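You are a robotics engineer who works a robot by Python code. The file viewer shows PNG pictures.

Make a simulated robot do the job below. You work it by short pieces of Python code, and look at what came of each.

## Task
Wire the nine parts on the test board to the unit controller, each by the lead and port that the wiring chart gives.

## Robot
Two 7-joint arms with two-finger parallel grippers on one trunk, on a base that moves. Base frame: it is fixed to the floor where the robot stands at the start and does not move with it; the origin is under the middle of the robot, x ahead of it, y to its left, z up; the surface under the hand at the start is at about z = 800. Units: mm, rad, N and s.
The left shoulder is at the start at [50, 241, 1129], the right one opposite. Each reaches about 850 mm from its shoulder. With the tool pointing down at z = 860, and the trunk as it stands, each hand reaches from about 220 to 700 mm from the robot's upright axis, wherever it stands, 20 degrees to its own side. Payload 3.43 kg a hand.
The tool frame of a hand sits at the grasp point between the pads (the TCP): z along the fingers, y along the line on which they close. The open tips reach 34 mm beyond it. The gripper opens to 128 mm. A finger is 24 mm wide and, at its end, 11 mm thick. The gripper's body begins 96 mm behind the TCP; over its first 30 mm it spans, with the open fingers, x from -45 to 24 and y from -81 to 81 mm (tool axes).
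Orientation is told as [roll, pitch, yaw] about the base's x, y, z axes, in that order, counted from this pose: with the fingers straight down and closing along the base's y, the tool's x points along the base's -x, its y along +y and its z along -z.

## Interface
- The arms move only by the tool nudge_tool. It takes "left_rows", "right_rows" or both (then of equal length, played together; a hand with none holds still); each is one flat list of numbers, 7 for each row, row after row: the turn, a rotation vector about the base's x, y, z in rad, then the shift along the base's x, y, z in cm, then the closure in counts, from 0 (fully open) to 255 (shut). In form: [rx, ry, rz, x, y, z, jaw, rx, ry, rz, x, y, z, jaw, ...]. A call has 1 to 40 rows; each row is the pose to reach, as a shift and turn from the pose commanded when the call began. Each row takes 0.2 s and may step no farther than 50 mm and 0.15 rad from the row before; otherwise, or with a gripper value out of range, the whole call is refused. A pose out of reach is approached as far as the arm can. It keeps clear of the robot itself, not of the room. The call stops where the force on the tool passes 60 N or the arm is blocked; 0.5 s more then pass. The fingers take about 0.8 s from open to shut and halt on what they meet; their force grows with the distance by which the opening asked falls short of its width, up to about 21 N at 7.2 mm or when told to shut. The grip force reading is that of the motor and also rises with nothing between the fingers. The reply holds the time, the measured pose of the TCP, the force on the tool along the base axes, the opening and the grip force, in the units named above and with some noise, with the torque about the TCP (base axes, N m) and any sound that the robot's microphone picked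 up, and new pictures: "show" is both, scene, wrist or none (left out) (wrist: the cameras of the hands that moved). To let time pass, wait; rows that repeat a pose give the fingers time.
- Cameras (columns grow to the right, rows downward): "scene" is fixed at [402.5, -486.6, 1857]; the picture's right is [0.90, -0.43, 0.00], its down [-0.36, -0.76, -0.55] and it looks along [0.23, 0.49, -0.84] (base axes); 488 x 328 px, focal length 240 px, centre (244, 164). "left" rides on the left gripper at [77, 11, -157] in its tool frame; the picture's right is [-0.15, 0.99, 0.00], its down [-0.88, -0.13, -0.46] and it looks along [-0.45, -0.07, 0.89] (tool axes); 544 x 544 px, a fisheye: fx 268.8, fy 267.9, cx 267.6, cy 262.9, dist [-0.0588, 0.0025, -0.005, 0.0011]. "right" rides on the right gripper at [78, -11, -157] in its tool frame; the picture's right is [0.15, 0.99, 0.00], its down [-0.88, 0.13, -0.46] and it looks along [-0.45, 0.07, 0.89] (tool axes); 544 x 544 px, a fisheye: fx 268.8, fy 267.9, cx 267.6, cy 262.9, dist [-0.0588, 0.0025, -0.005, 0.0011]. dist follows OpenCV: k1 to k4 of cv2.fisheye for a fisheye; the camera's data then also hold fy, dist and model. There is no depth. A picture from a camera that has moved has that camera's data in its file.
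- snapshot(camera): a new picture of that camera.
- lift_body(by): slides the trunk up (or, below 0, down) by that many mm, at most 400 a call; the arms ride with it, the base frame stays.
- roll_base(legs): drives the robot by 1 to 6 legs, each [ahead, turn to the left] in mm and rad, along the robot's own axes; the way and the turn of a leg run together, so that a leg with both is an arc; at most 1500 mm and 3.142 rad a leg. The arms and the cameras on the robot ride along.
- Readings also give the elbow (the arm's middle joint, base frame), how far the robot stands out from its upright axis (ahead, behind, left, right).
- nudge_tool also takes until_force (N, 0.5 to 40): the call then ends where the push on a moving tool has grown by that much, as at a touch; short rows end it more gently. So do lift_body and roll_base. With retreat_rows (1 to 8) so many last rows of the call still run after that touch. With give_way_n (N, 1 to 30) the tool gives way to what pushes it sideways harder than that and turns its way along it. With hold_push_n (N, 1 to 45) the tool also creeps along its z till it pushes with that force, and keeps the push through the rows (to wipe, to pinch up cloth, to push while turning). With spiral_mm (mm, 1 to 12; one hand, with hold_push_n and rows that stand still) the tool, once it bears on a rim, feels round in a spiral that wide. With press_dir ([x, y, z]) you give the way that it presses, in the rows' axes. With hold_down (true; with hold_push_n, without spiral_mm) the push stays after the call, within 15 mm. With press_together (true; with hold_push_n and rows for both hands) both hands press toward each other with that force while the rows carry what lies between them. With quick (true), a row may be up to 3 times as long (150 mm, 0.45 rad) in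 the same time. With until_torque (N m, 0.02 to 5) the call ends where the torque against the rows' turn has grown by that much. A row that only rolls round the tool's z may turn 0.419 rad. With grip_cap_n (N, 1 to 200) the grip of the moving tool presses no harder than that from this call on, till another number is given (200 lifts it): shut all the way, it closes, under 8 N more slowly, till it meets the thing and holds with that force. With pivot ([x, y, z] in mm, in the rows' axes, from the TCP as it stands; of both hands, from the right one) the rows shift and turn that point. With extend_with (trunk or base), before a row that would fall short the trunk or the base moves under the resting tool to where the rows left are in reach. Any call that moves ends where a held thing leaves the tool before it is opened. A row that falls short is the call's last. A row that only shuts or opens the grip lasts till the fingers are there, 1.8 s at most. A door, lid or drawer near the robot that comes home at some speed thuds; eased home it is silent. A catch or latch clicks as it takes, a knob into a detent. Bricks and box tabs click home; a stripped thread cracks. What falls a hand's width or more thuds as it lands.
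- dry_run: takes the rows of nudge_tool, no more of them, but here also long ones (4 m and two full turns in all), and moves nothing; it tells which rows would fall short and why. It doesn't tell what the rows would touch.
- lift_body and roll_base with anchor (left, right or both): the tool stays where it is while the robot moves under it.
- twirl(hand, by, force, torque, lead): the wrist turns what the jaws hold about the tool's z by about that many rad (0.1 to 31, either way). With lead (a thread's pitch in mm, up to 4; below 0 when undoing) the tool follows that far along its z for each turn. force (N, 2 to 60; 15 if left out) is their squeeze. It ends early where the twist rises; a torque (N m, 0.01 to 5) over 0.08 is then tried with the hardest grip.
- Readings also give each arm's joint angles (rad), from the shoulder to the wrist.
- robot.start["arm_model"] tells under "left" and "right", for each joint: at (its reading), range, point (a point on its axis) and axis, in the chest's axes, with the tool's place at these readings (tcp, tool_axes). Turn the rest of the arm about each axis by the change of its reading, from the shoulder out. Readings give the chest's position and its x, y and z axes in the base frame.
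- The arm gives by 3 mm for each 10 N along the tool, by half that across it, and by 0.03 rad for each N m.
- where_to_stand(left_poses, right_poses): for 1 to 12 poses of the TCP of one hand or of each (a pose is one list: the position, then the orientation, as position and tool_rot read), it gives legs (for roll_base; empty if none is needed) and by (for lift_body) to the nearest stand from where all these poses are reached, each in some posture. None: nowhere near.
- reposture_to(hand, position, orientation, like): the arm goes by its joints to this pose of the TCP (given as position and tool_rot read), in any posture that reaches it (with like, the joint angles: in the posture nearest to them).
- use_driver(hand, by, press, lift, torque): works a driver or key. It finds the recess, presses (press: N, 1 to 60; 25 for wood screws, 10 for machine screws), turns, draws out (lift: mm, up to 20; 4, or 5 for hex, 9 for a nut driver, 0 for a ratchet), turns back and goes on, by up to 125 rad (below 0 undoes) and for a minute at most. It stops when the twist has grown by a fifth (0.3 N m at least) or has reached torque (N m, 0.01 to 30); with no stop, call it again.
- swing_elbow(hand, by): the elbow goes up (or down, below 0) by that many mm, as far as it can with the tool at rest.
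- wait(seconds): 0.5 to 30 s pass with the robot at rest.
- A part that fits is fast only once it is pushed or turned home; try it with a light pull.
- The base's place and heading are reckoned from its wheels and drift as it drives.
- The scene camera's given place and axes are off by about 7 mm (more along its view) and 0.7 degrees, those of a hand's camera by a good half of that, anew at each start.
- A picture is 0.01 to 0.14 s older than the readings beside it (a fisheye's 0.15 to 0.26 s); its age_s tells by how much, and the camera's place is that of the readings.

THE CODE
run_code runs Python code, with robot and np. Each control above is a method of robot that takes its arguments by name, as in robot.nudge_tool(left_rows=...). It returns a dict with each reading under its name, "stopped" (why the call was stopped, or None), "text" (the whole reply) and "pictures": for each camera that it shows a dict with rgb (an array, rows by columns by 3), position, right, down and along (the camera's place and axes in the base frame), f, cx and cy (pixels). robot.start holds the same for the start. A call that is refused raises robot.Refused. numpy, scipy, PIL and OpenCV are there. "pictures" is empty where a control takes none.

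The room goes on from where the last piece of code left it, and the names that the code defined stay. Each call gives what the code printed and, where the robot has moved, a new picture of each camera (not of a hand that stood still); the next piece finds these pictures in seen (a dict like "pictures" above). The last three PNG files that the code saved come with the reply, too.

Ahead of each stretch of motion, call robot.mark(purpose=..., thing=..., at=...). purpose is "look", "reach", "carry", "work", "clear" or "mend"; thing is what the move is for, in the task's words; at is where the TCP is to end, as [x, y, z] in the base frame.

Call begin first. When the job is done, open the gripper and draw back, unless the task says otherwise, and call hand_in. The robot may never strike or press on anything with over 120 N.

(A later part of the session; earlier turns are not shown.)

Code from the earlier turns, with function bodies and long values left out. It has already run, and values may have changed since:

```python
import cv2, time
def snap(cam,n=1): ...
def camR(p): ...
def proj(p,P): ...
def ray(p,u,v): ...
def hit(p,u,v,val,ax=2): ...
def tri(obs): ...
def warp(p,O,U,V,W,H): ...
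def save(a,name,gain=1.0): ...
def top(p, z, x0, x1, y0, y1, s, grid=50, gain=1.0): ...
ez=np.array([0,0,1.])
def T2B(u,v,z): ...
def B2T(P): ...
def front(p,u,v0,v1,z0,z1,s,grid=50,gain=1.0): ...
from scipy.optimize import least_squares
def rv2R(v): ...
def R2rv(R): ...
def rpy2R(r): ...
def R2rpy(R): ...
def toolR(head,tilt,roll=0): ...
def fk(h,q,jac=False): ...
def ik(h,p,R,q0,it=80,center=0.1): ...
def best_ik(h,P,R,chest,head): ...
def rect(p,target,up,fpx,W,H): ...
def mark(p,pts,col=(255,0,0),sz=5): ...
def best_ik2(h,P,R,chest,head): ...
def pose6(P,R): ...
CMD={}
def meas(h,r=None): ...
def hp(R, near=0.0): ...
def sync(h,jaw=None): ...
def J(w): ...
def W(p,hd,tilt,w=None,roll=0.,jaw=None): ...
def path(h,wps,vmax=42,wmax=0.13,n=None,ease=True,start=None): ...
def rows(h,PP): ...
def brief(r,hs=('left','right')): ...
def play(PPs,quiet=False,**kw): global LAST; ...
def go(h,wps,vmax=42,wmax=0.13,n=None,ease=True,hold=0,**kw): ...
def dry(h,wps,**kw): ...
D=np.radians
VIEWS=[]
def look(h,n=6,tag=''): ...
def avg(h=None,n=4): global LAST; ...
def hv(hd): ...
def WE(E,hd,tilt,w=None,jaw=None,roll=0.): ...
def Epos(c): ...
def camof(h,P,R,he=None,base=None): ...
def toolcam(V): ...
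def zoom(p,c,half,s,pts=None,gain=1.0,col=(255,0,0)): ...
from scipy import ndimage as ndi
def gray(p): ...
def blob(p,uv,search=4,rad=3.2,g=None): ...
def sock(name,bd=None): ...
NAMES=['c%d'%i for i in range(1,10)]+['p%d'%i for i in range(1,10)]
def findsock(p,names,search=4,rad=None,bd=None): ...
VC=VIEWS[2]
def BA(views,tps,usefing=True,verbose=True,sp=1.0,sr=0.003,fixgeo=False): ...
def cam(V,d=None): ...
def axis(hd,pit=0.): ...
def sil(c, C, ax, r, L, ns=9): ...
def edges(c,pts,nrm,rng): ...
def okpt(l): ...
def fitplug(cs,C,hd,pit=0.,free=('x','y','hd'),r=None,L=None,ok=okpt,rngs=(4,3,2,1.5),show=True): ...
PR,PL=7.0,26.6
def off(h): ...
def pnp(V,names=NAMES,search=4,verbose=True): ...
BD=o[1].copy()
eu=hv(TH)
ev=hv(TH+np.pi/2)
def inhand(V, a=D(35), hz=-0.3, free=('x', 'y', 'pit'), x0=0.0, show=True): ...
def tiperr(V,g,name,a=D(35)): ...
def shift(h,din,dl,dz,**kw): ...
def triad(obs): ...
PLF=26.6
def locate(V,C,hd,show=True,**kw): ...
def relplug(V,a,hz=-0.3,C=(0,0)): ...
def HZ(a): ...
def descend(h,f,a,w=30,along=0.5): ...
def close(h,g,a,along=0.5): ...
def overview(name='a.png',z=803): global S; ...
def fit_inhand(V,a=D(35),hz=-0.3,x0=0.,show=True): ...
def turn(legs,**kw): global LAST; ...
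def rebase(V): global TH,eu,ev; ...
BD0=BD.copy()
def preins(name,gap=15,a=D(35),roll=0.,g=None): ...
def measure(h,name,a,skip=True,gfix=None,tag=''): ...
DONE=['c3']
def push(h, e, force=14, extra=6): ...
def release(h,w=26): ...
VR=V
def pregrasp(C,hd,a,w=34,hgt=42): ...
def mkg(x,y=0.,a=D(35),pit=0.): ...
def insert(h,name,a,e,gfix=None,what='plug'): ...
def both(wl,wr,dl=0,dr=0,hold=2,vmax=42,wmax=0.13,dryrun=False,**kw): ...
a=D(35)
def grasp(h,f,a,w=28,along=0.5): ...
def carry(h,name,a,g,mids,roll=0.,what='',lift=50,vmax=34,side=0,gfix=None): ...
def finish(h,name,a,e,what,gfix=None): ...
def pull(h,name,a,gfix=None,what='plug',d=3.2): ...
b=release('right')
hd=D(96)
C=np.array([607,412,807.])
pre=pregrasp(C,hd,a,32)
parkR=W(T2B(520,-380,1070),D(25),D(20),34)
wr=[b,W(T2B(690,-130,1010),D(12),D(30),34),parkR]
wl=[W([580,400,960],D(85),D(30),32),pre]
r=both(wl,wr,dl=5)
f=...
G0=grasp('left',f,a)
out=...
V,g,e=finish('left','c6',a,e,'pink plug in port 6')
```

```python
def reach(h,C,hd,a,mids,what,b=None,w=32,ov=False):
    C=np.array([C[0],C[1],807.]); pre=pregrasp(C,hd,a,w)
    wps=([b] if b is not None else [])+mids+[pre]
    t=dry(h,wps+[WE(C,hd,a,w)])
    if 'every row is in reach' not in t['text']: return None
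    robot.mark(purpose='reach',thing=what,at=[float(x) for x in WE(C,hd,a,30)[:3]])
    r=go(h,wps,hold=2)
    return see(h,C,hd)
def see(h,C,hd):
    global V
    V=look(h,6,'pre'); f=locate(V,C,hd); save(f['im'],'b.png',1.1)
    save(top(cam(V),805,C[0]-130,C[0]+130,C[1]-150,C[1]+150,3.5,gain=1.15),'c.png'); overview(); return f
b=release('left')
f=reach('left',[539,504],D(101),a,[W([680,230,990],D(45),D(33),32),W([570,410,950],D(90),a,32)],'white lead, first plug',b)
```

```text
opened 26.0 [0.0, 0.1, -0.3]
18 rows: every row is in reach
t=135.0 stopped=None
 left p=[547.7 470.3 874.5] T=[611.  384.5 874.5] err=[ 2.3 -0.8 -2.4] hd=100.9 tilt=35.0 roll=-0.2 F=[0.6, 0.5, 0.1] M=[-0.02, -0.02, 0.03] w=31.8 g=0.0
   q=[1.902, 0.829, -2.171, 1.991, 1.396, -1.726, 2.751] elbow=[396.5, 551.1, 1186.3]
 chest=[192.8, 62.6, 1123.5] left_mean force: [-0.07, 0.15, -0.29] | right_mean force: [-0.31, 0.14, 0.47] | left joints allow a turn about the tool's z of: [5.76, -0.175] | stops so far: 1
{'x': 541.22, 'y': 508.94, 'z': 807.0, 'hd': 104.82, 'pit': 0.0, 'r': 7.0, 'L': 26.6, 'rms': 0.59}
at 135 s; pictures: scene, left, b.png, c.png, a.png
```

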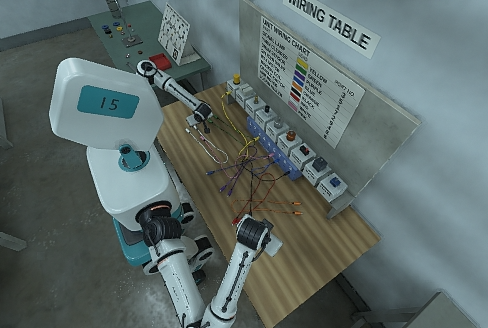

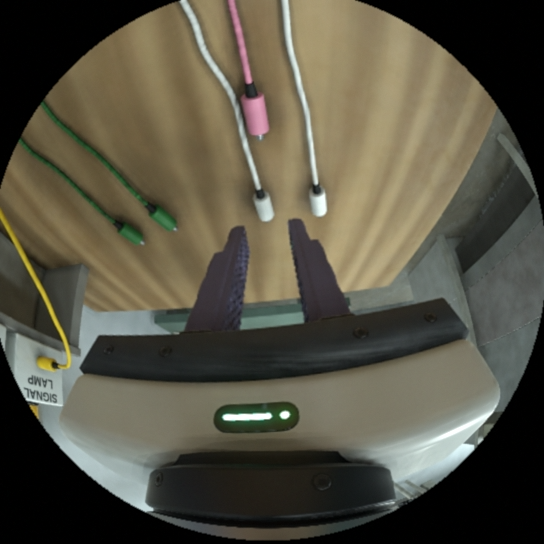

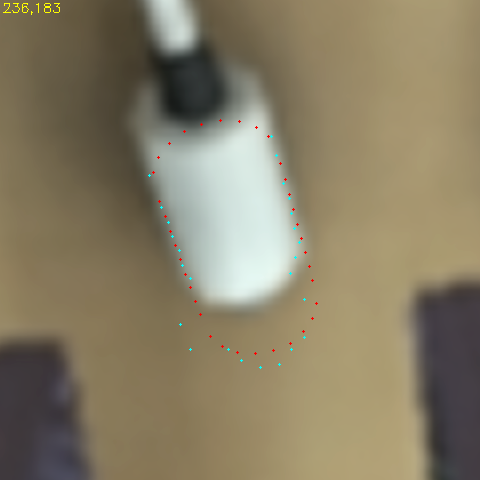

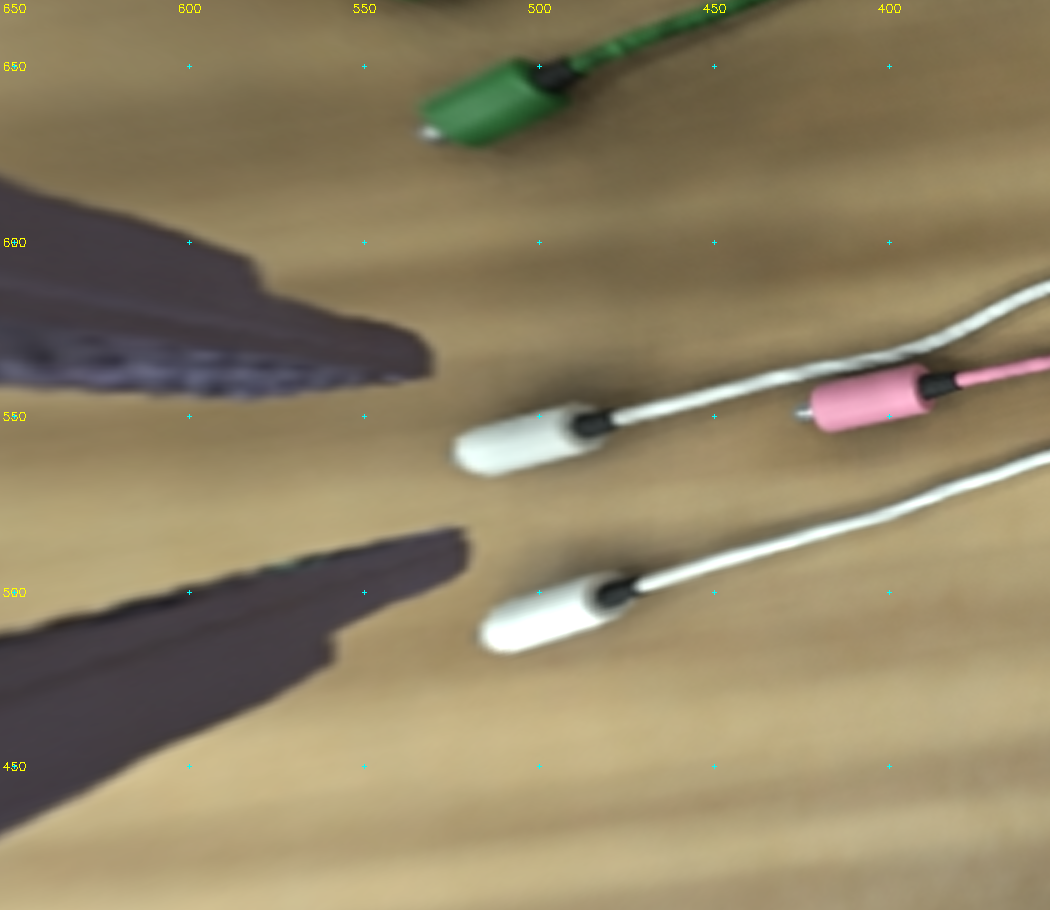

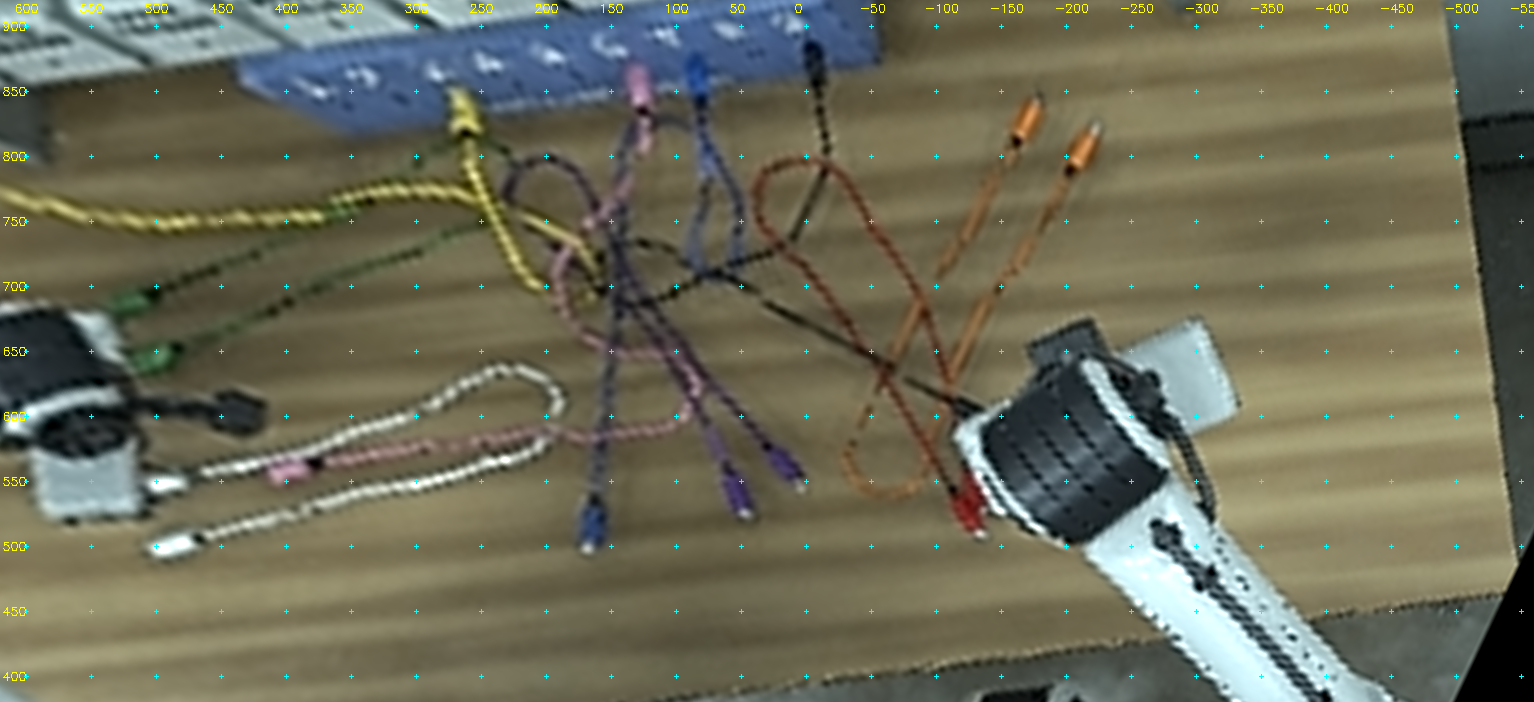

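```python
def score(c,C,hd,pit=0.):
    pts,nrm,lab=sil(c,np.asarray(C,float),axis(hd,pit),PR,PLF); k=np.array([okpt(l) for l in lab]); pts=pts[k];nrm=nrm[k]
    uv=proj(c,pts); n=proj(c,pts+nrm*0.2)-uv; n/=np.linalg.norm(n,axis=1)[:,None]
    s=lambda xy: np.stack([ndi.map_coordinates(c['rgb'][...,k],[xy[:,1],xy[:,0]],order=1,mode='nearest') for k in range(3)],-1)
    return np.mean(np.sqrt(np.linalg.norm(s(uv+n*1.2)-s(uv-n*1.2),axis=1)))
def locate(V,C,hd,show=True,rng=9,**kw):
    c=cam(V); best=[]
    for dx in np.arange(-rng,rng+.1,1.5):
        for dy in np.arange(-rng,rng+.1,1.2):
            for dh in D([-6,0,6]):
                P=np.r_[C[:2],807.]+dx*hv(hd)+dy*hv(hd+np.pi/2); best.append((score(c,P,hd+dh),P,hd+dh))
    s,P,h_=max(best,key=lambda x:x[0])
    return fitplug([c],P,h_,L=PLF,show=show,rngs=(2.5,2,1.5),**kw)
f=locate(V,[539,504],D(101)); save(f['im'],'a.png')
assert abs(f['x']-543.5)<2.5 and abs(f['y']-500)<4
t=dry('left',[WE(f['C'],f['hd'],a,28)])
G0=grasp('left',f,a)
if G0:
    out=carry('left','c8',a,G0,[W([580,340,945],D(72),a,jaw=255),W([680,130,940],D(28),a,jaw=255,roll=D(-8))],roll=D(-15),what='white lead to port 8')
    overview()
```

```text
{'x': 544.01, 'y': 498.66, 'z': 807.0, 'hd': 103.73, 'pit': 0.0, 'r': 7.0, 'L': 26.6, 'rms': 0.19}
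4 rows: every row is in reach
t=138.7 stopped=stopped in row 8 (left hand): the force on the tool changed by as much as was asked; the commanded pose now lies on the row's line, as far along as the tool got
 left p=[547.9 479.4 834.6] T=[612.5 393.5 834.6] err=[-0.6 -0.8  2.7] hd=103.9 tilt=35.0 roll=-0.1 F=[-0.9, 0.0, 0.4] M=[0.04, 0.0, 0.01] w=28.0 g=0.0
   q=[1.805, 0.815, -2.19, 1.918, 1.346, -1.667, 2.782] elbow=[404.1, 547.1, 1164.7]
 chest=[192.7, 62.6, 1123.5] left joints allow a turn about the tool's z of: [5.76, -0.175] | stops so far: 1 | stopped in row 8 (left hand): the force on the tool changed by as much as was asked; the commanded pose now lies on the row's line, as far along as the tool got
{'x': 1.15, 'y': 2.18, 'z': -0.28, 'hd': 0.19, 'pit': 0.0, 'r': 7.0, 'L': 26.6, 'rms': 0.21}
E [543.3 498.3 806.7] aim [543.9 499.1 807.6]
t=139.9 stopped=None
 left p=[547.6 479.6 835. ] T=[612.2 393.8 835. ] err=[ 2.2 -0.9  0.4] hd=103.9 tilt=35.0 roll=-0.1 F=[0.0, -0.8, 0.6] M=[-0.01, -0.02, -0.01] w=12.9 g=20.3
   q=[1.806, 0.822, -2.192, 1.925, 1.342, -1.669, 2.784] elbow=[403.2, 549.4, 1165.8]
 chest=[192.7, 62.6, 1123.5] left_mean force: [0.14, 0.48, 0.07] | right_mean force: [0.08, -0.31, -0.09] | left joints allow a turn about the tool's z of: [5.76, -0.175] | stops so far: 1
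in hand {'x': -0.26, 'y': 0.3, 'z': -0.28, 'hd': 0.0, 'pit': 0.98, 'rms': 0.29} tip [21.74  0.3   0.09]
22 rows: every row is in reach
t=144.7 stopped=None
 left p=[811.3  32.2 872.7] T=[807.2 -87.6 872.7] err=[ 0.9 -0.4 -0.1] hd=8.7 tilt=34.9 roll=-15.0 F=[-0.5, 0.3, -0.1] M=[0.01, 0.01, 0.0] w=12.8 g=20.9
   q=[1.63, -0.054, -1.88, 1.213, 1.114, -0.958, 1.618] elbow=[523.8, 312.7, 1137.2]
 chest=[193.1, 62.5, 1124.2] left_mean force: [0.62, -0.47, -0.17] | right_mean force: [0.16, -0.26, -0.19] | left joints allow a turn about the tool's z of: [4.712, -1.92] | stops so far: 1
in hand {'x': -0.36, 'y': 0.43, 'z': -0.28, 'hd': 0.0, 'pit': 0.92, 'rms': 0.29} tip [21.64  0.43  0.07]
 sockets ['c1', 'c2', 'c4', 'c5', 'p9'] rms 0.04 dv [-0.576 -0.407  0.005  0.001 -0.    -0.005]
tip - socket (in, left, up) [-11.98  -0.34   0.08] axis yaw/pitch deg [0.2 0.8]
at 145 s; pictures: scene, left, b.png, c.png, a.png
```

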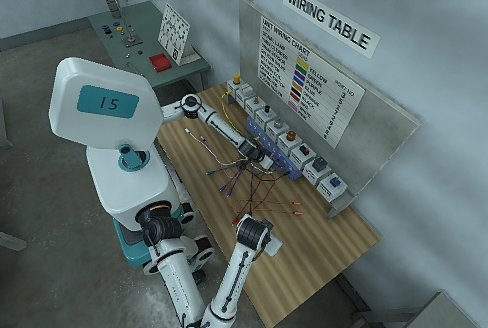

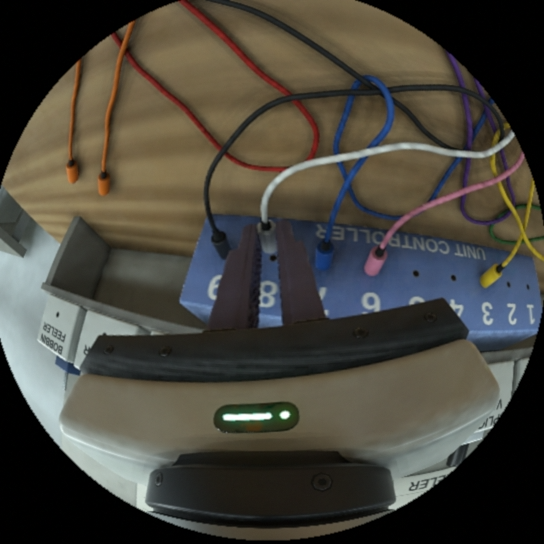

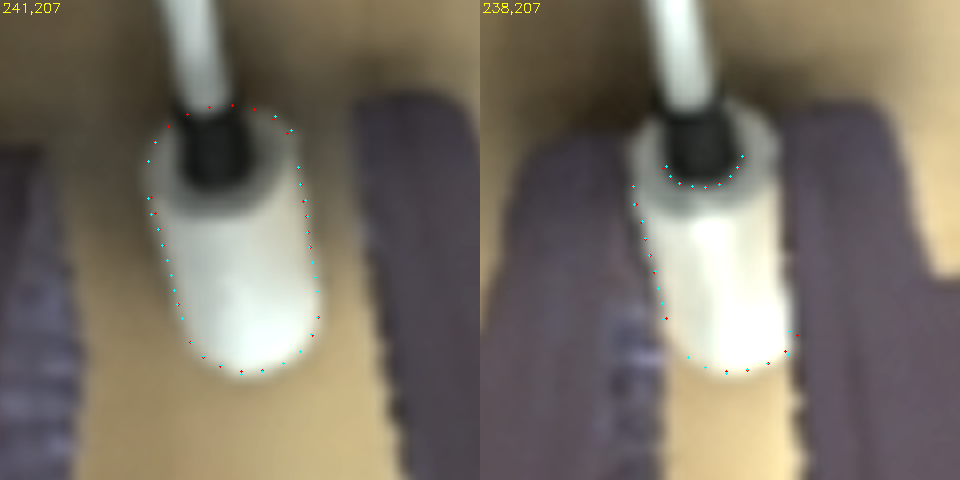

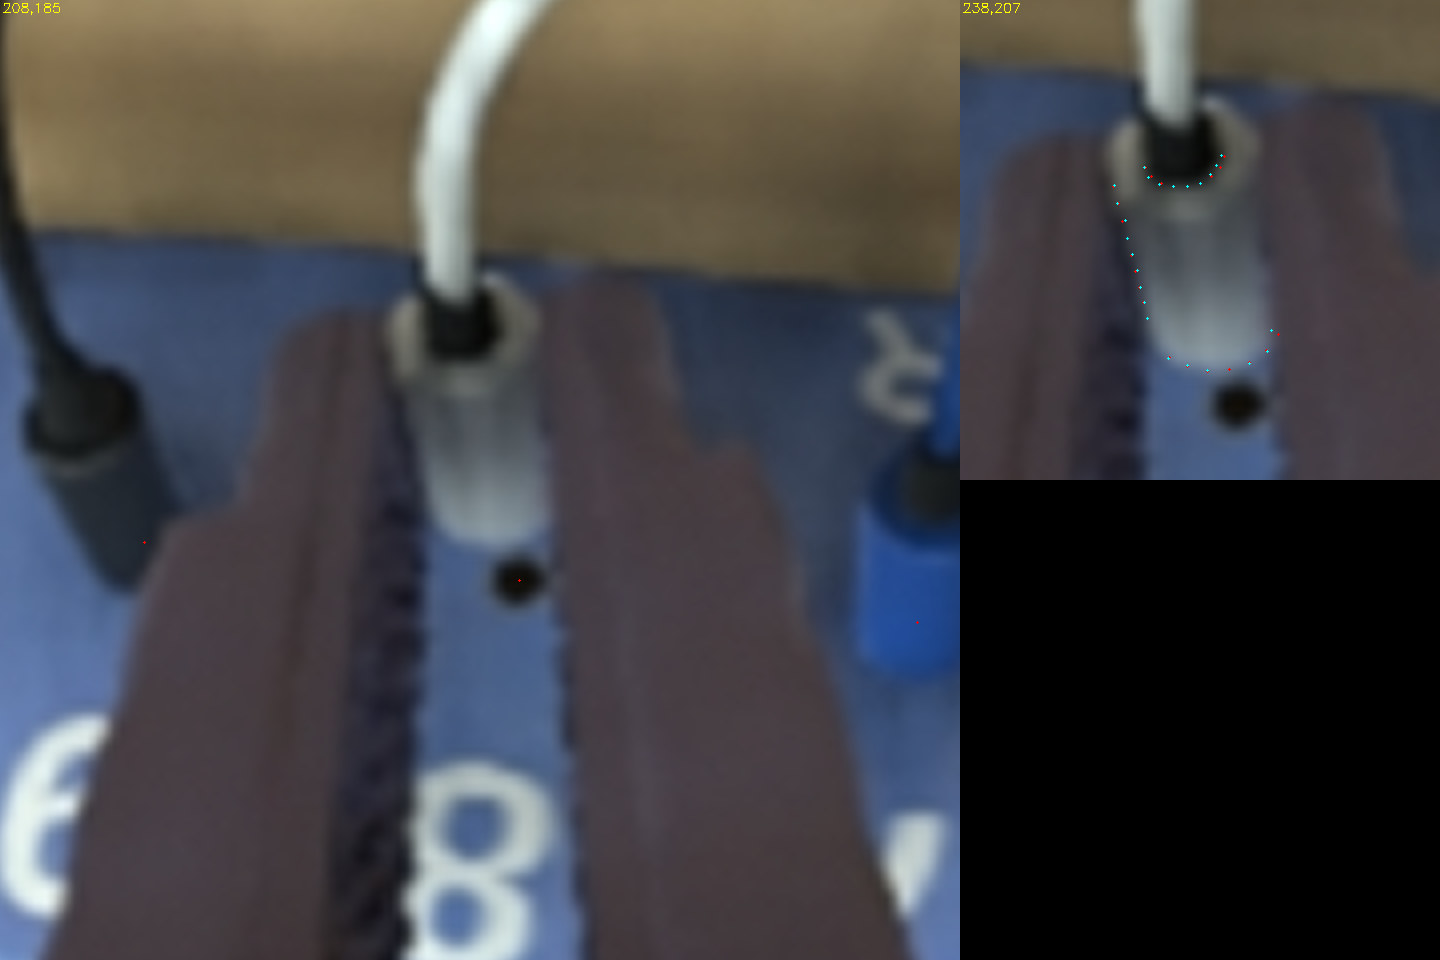

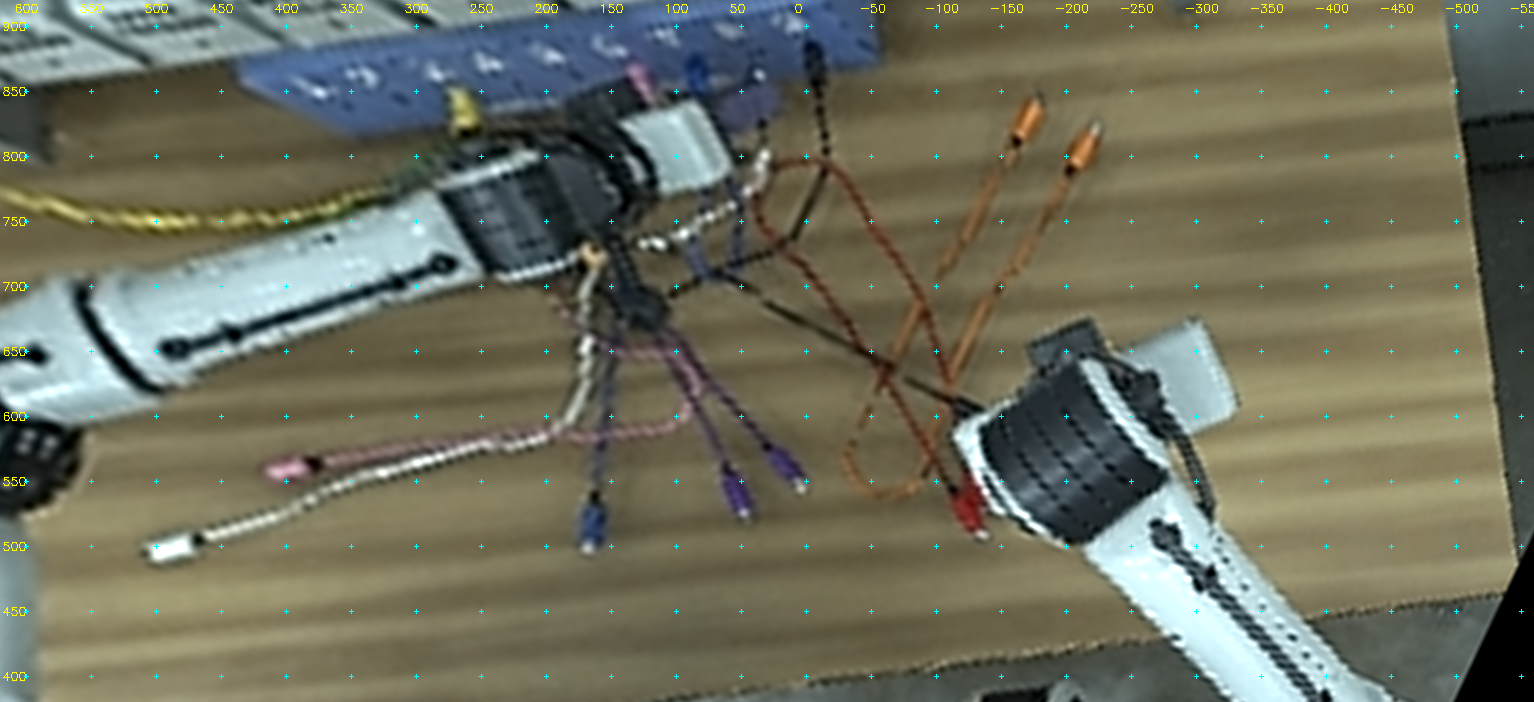

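```python
def plane(bd=None):
    bd=BD if bd is None else bd; return np.array([bd[0],bd[1],bd[3]]),hv(bd[2]+np.pi/2)
def patch(c,v,z,hw,hh,s=2.,bd=None):
    o,e2=plane(bd); cg=dict(c); cg['rgb']=c['gray'] if 'gray' in c else gray(c)
    return warp(cg,o+e2*(v+hw)+ez*(z+hh),-e2/s,-ez/s,int(2*hw*s)+1,int(2*hh*s)+1)
LM={}
for i in range(1,10):
    LM['d%d'%i]=(44*(5-i),32,14,16); LM['l%d'%i]=(95*(5-i),106+22,24,9)
for k,v in enumerate([85,50,15,-20,-55,-85]): LM['t%d'%k]=(v,-34,17,8)
BDsave=BD.copy(); TPL={}
VA=[v for v in VIEWS if v.get('tag')=='after turn'][0]; srcs=[]
for v,bd in [(VC,BD0),(VA,np.r_[843.8263,170.445,0.1611,845.63,BD[4:]]),(VR,BDsave)]:
    BD=np.array(bd); pnp(v,verbose=False); srcs.append((cam(v),BD.copy()))
BD=BDsave
choice={k:0 for k in LM}
for k in ['d2','d3','d4','l1','l4']: choice[k]=1
for k in ['d5','d6','d7','d8','d9','l5','l6','t1','t2','t3','t4','t5']: choice[k]=2
ims=[]
for k,(v,z,hw,hh) in LM.items():
    c,bd=srcs[choice[k]]; TPL[k]=patch(c,v,z,hw,hh,bd=bd)
    im=np.zeros((70,100)); t_=TPL[k]; im[:t_.shape[0],:t_.shape[1]]=t_; ims.append(im)
save(cv2.resize(np.vstack([np.hstack(ims[i:i+6]) for i in range(0,24,6)]),None,fx=2,fy=2),'a.png',1.3)
def findlm(c,search=4.):
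    c=dict(c); c['gray']=gray(c); o,e2=plane(); out={}
    for k,(v,z,hw,hh) in LM.items():
        X=o+e2*v+ez*z; uv=proj(c,X)
        if np.hypot(*(uv-[268,263]))>250: continue
        m=cv2.matchTemplate(ndi.gaussian_filter(patch(c,v,z,hw+search,hh+search),1.5),ndi.gaussian_filter(TPL[k],0.8),cv2.TM_CCOEFF_NORMED)
        i,j=np.unravel_index(np.argmax(m),m.shape)
        if m[i,j]<0.86 or i in(0,m.shape[0]-1) or j in(0,m.shape[1]-1): continue
        sub=lambda a,b,c_:0.5*(a-c_)/(a-2*b+c_)
        dj=(j+sub(*m[i,j-1:j+2]))/2-search; di=(i+sub(*m[i-1:i+2,j]))/2-search
        out[k]=(X,proj(c,X-e2*dj-ez*di))
    return out
def pnp2(V,names,search=4,verbose=True):
    V['dv']=np.zeros(6)
    for it,(se,fs) in enumerate([(search,1.0),(2,0.3)]):
        c=cam(V); obs={k:(sock(k),u) for k,u in findsock(c,names,se).items()}; obs.update(findlm(c,se+1.))
        if it==1: obs={k:v for k,v in obs.items() if np.linalg.norm(proj(c,v[0])-v[1])<1.2}
        X=np.array([v[0] for v in obs.values()]); U=np.array([v[1] for v in obs.values()]); sg=np.array([0.15 if k[0] in 'cp' else 0.3 for k in obs])[:,None]
        res=lambda d: np.r_[((proj(cam(V,d),X)-U)/sg).ravel(),d[:3]/3,d[3:]/0.004]
        s=least_squares(res,V['dv'],loss='cauchy',f_scale=fs/0.15,x_scale=[1,1,1,.003,.003,.003]); V['dv']=s.x
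    V['obs']={k:v[1] for k,v in obs.items() if k[0] in 'cp'}; V['all']=obs
    rr=proj(cam(V),X)-U; V['rms']=np.sqrt(np.mean(rr**2)*2)
    if verbose: print('dv',np.round(s.x,4),{k:np.round(x,2).tolist() for k,x in zip(obs,rr)})
def measure(h,name,a,skip=True,gfix=None,tag=''):
    V=look(h,4,name+tag)
    pnp2(V,[n for n in NAMES if n not in DONE and not(skip and n==name)],verbose=False); g=fit_inhand(V,a,HZ(a)) if gfix is None else gfix
    print(' marks',' '.join(V['all']),'rms %.2f'%V['rms'],'dv',np.round(V['dv'],3)); e=tiperr(V,g,name,a); return V,g,e
V,g,e=out
pnp2(V,[n for n in NAMES if n not in DONE]); e=tiperr(V,g,'c8')
```

```text
dv [-0.5886 -0.3878 -0.0632  0.0009 -0.0021 -0.0046] {'c1': [-0.1, -0.04], 'c2': [-0.03, 0.02], 'c4': [-0.01, -0.0], 'c5': [-0.05, -0.07], 'p9': [0.02, -0.0], 'd2': [0.24, 0.01], 'd3': [0.26, 0.11], 'l9': [-0.12, 0.01], 't1': [0.12, 0.16], 't2': [0.1, 0.13]}
tip - socket (in, left, up) [-11.93  -0.3    0.09] axis yaw/pitch deg [0.2 0.9]
at 145 s; pictures: a.png
```

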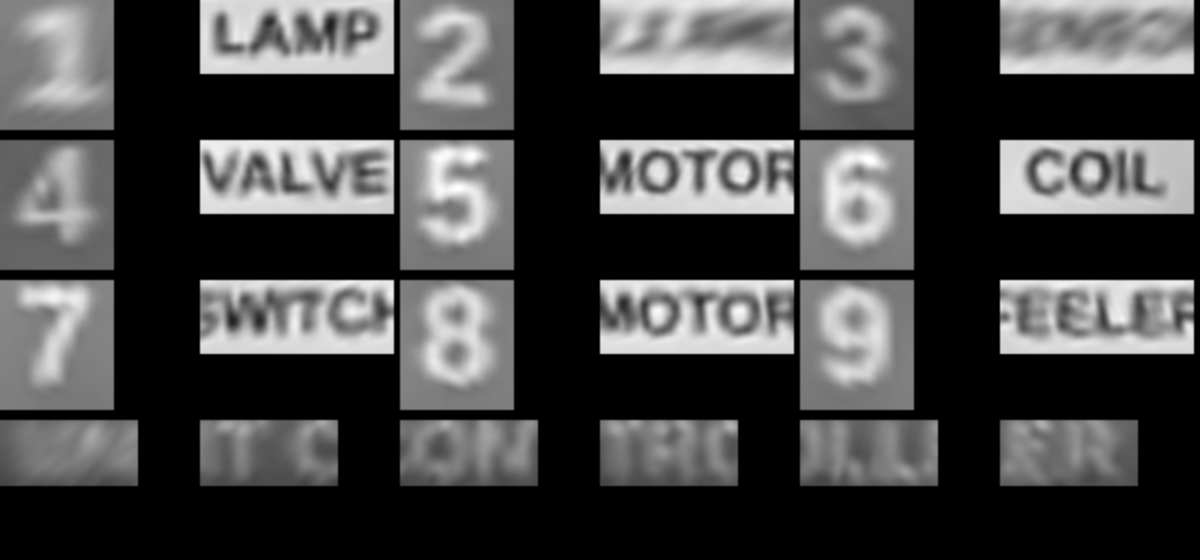

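```python
V,g,e=finish('left','c8',a,e,'white plug in port 8')
```

```text
in hand {'x': -0.52, 'y': 0.38, 'z': -0.28, 'hd': 0.0, 'pit': 0.6, 'rms': 0.24} tip [21.48  0.38 -0.05]
 marks c1 c2 c4 c5 p9 d3 l9 t1 rms 0.15 dv [ 0.403  0.271  1.514  0.001 -0.001 -0.004]
tip - socket (in, left, up) [-2.58 -0.09 -0.38] axis yaw/pitch deg [0.1 0.6]
t=149.2 stopped=stopped in row 13 (left hand): the force on the tool changed by as much as was asked; the commanded pose now lies on the row's line, as far along as the tool got
 left p=[831.   34.7 872.3] T=[827.1 -88.  872.3] err=[-6.9 -2.3 -0.7] hd=8.7 tilt=34.3 roll=-15.2 F=[-3.5, 1.3, -0.1] M=[0.04, 0.1, 0.11] w=12.8 g=21.3
   q=[1.607, -0.079, -1.868, 1.094, 1.171, -0.927, 1.511] elbow=[523.8, 305.3, 1131.3]
 chest=[193.1, 62.0, 1125.7] left joints allow a turn about the tool's z of: [4.538, -1.92] | heard: snap | stops so far: 1 | stopped in row 13 (left hand): the force on the tool changed by as much as was asked; the commanded pose now lies on the row's line, as far along as the tool got
in hand {'x': -0.58, 'y': 0.27, 'z': -0.28, 'hd': 0.0, 'pit': 1.23, 'rms': 0.27} tip [21.42  0.27  0.19]
 marks c2 c4 c5 p4 p8 p9 d3 d4 d6 d9 l9 t1 t2 rms 0.29 dv [-0.015  0.927  0.777  0.     0.001 -0.004]
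tip - socket (in, left, up) [8.08 0.19 0.16] axis yaw/pitch deg [0.2 0.5]
pull: force along pin 2.4 N, side -0.2, up -0.9 []
in hand {'x': -0.52, 'y': 0.31, 'z': -0.28, 'hd': 0.0, 'pit': 0.65, 'rms': 0.3} tip [21.48  0.31 -0.03]
 marks c2 c4 c5 p4 p8 p9 d3 d4 d6 d9 l9 t1 t2 rms 0.28 dv [-0.018  0.919  0.795  0.001 -0.    -0.004]
tip - socket (in, left, up) [8.11 0.21 0.21] axis yaw/pitch deg [0.1 0.7]
DONE ['c3', 'p1', 'c9', 'c7', 'c6', 'c8']
at 150 s; pictures: scene, left, c.png
```

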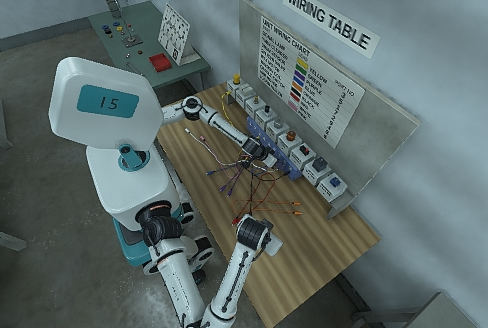

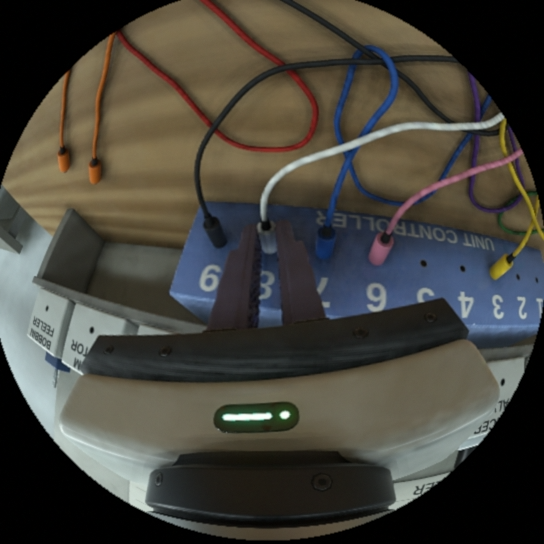

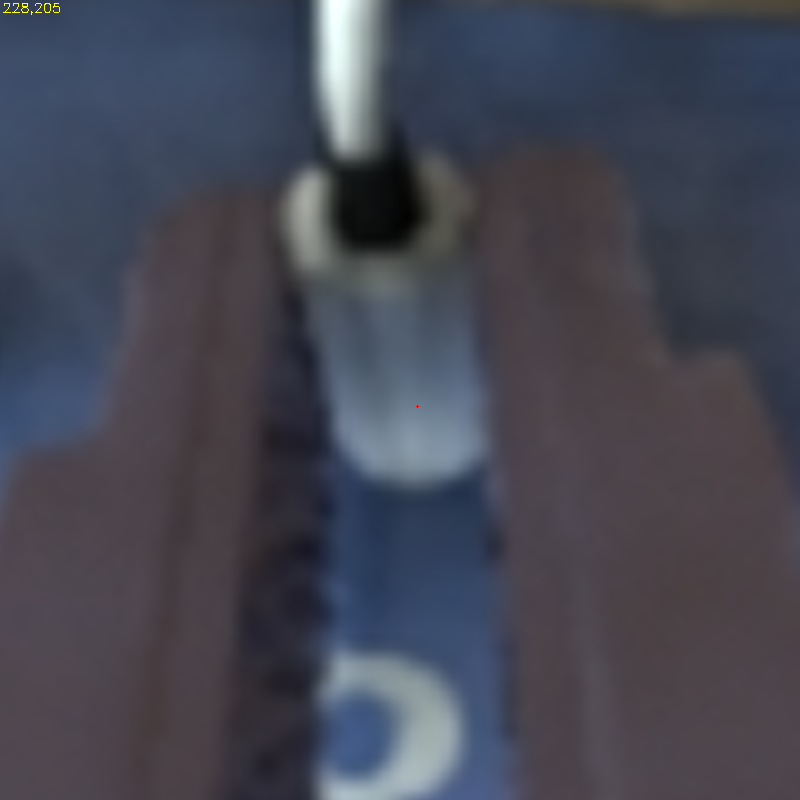

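```python
b=release('left')
f=reach('left',[640,507],D(111),a,[W([690,190,1000],D(45),D(33),32,roll=D(-5)),W([645,410,965],D(98),a,32)],'green lead, first plug',b)
```

```text
opened 26.6 [0.9, 0.5, 0.8]
20 rows: every row is in reach
t=155.3 stopped=None
 left p=[652.  478.5 874.5] T=[715.3 377.3 874.5] err=[-0.   2.8 -2.4] hd=111.2 tilt=35.0 roll=0.0 F=[-0.1, 0.2, 0.2] M=[0.01, -0.01, 0.0] w=31.4 g=0.0
   q=[1.805, 0.555, -2.143, 1.386, 1.531, -1.693, 2.574] elbow=[456.8, 489.9, 1178.8]
 chest=[193.1, 61.9, 1125.3] left_mean force: [-0.25, 0.54, -0.34] | right_mean force: [0.22, 0.03, -0.34] | left joints allow a turn about the tool's z of: [5.585, -0.349] | stops so far: 1
{'x': 638.12, 'y': 507.16, 'z': 807.0, 'hd': 114.82, 'pit': 0.0, 'r': 7.0, 'L': 26.6, 'rms': 0.57}
at 155 s; pictures: scene, left, b.png, c.png, a.png
```

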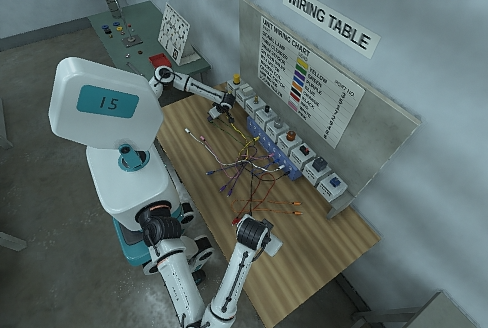

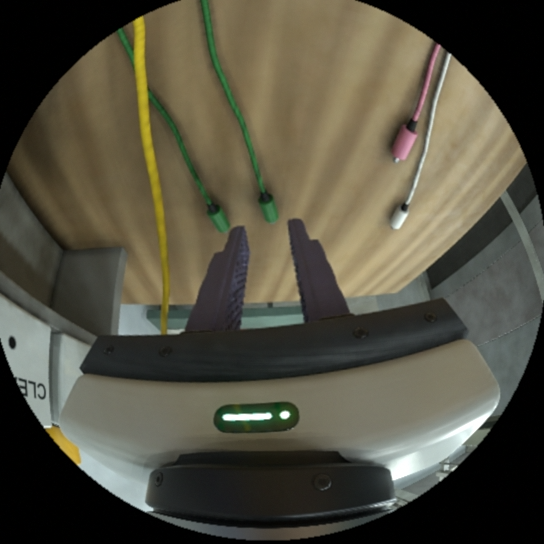

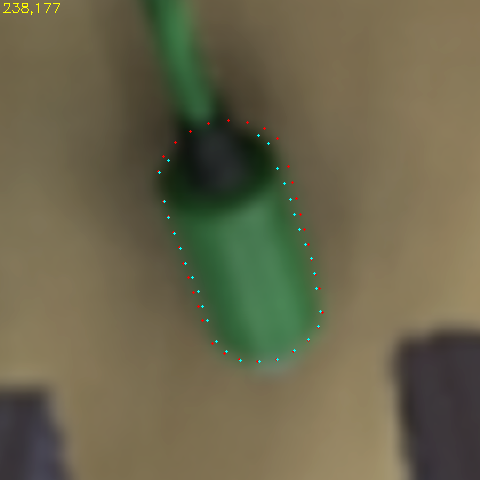

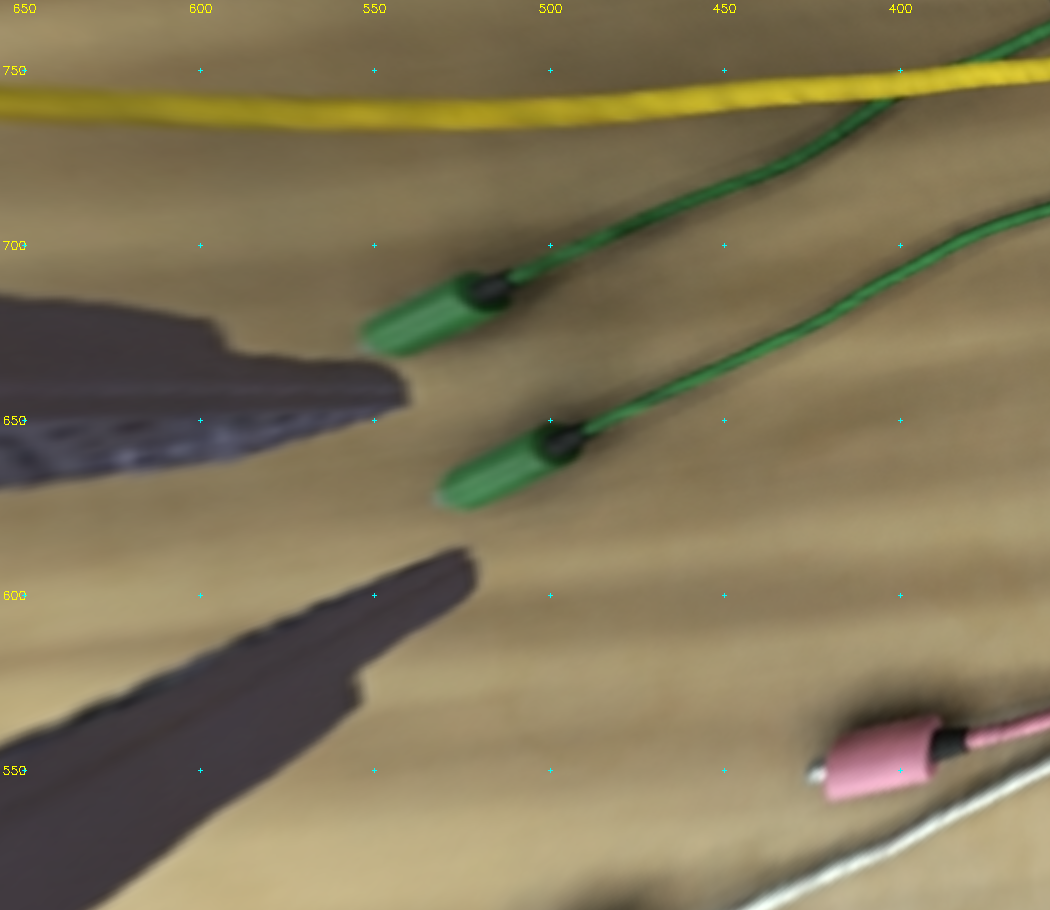

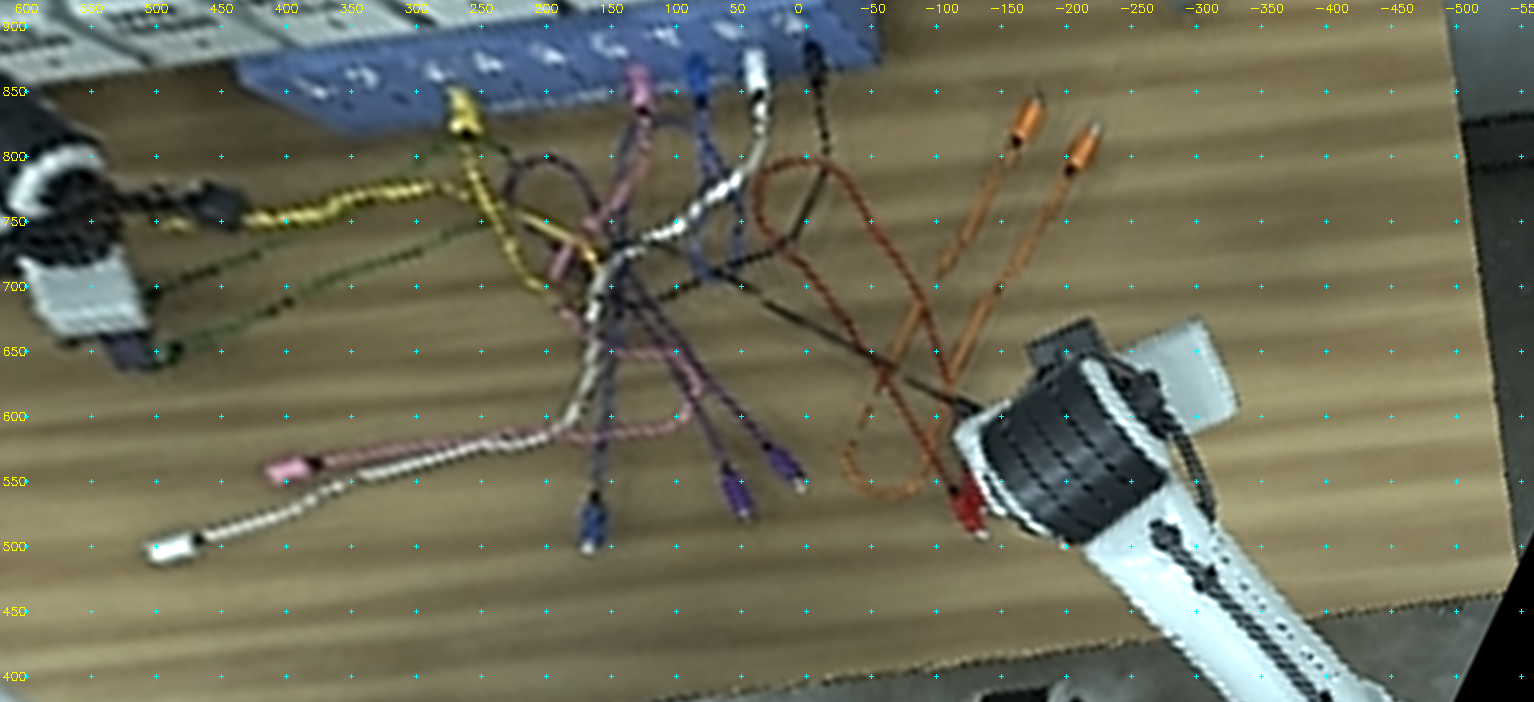

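```python
t=dry('left',[WE(f['C'],f['hd'],a,28)])
G0=grasp('left',f,a)
if G0:
    out=carry('left','c5',a,G0,[W([630,370,945],D(78),a,jaw=255),W([685,215,935],D(32),a,jaw=255)],what='green lead to port 5')
    overview()
```

```text
4 rows: every row is in reach
t=159.2 stopped=stopped in row 10 (left hand): the force on the tool changed by as much as was asked; the commanded pose now lies on the row's line, as far along as the tool got
 left p=[646.8 491.4 834.3] T=[712.1 390.8 834.3] err=[0.7 1.5 2.4] hd=114.7 tilt=35.0 roll=0.0 F=[-0.2, 0.7, 0.7] M=[0.02, -0.01, -0.02] w=28.8 g=0.1
   q=[1.716, 0.564, -2.15, 1.328, 1.504, -1.644, 2.611] elbow=[460.3, 492.5, 1154.2]
 chest=[193.2, 61.9, 1125.2] left joints allow a turn about the tool's z of: [5.585, -0.349] | stops so far: 1 | stopped in row 10 (left hand): the force on the tool changed by as much as was asked; the commanded pose now lies on the row's line, as far along as the tool got
{'x': 0.67, 'y': 1.7, 'z': -0.28, 'hd': 0.9, 'pit': 0.0, 'r': 7.0, 'L': 26.6, 'rms': 0.58}
E [638.6 509.1 806.4] aim [637.9 507.6 807.6]
t=160.2 stopped=None
 left p=[644.7 492.2 834.9] T=[710.1 391.9 834.9] err=[-0.1  0.5  0.6] hd=114.8 tilt=35.0 roll=0.1 F=[-0.6, -0.8, -0.2] M=[0.02, 0.01, 0.01] w=12.5 g=20.8
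   q=[1.717, 0.569, -2.15, 1.339, 1.503, -1.644, 2.613] elbow=[455.9, 494.6, 1155.3]
 chest=[193.2, 61.9, 1125.3] left_mean force: [0.06, 0.2, -0.18] | right_mean force: [-0.1, 0.13, 0.09] | left joints allow a turn about the tool's z of: [5.585, -0.349] | stops so far: 1
in hand {'x': -1.17, 'y': 0.19, 'z': -0.28, 'hd': 0.0, 'pit': 0.05, 'rms': 0.35} tip [20.83  0.19 -0.26]
21 rows: every row is in reach
t=165.0 stopped=None
 left p=[792.1 156.  872.9] T=[806.4  37.7 872.9] err=[-0.9 -0.1 -0.9] hd=8.4 tilt=35.0 roll=-0.1 F=[0.1, -0.1, -0.1] M=[-0.02, 0.01, 0.01] w=12.4 g=21.0
   q=[1.754, 0.155, -2.002, 1.454, 1.152, -1.075, 1.52] elbow=[511.9, 378.1, 1172.4]
 chest=[192.9, 63.0, 1124.3] left_mean force: [0.28, 0.17, -0.13] | right_mean force: [-0.07, -0.01, -0.16] | left joints allow a turn about the tool's z of: [4.538, -2.443] | stops so far: 1
in hand {'x': -1.66, 'y': 0.2, 'z': -0.28, 'hd': 0.0, 'pit': -1.74, 'rms': 0.39} tip [20.33  0.2  -0.95]
 marks c1 c2 c4 c5 p2 p3 p8 p9 d1 d2 d3 d7 d8 d9 t1 rms 0.29 dv [ 0.927 -0.186  1.005  0.001 -0.    -0.005]
tip - socket (in, left, up) [-12.51  -0.32  -0.55] axis yaw/pitch deg [-0.3 -1.8]
at 165 s; pictures: scene, left, b.png, c.png, a.png
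```

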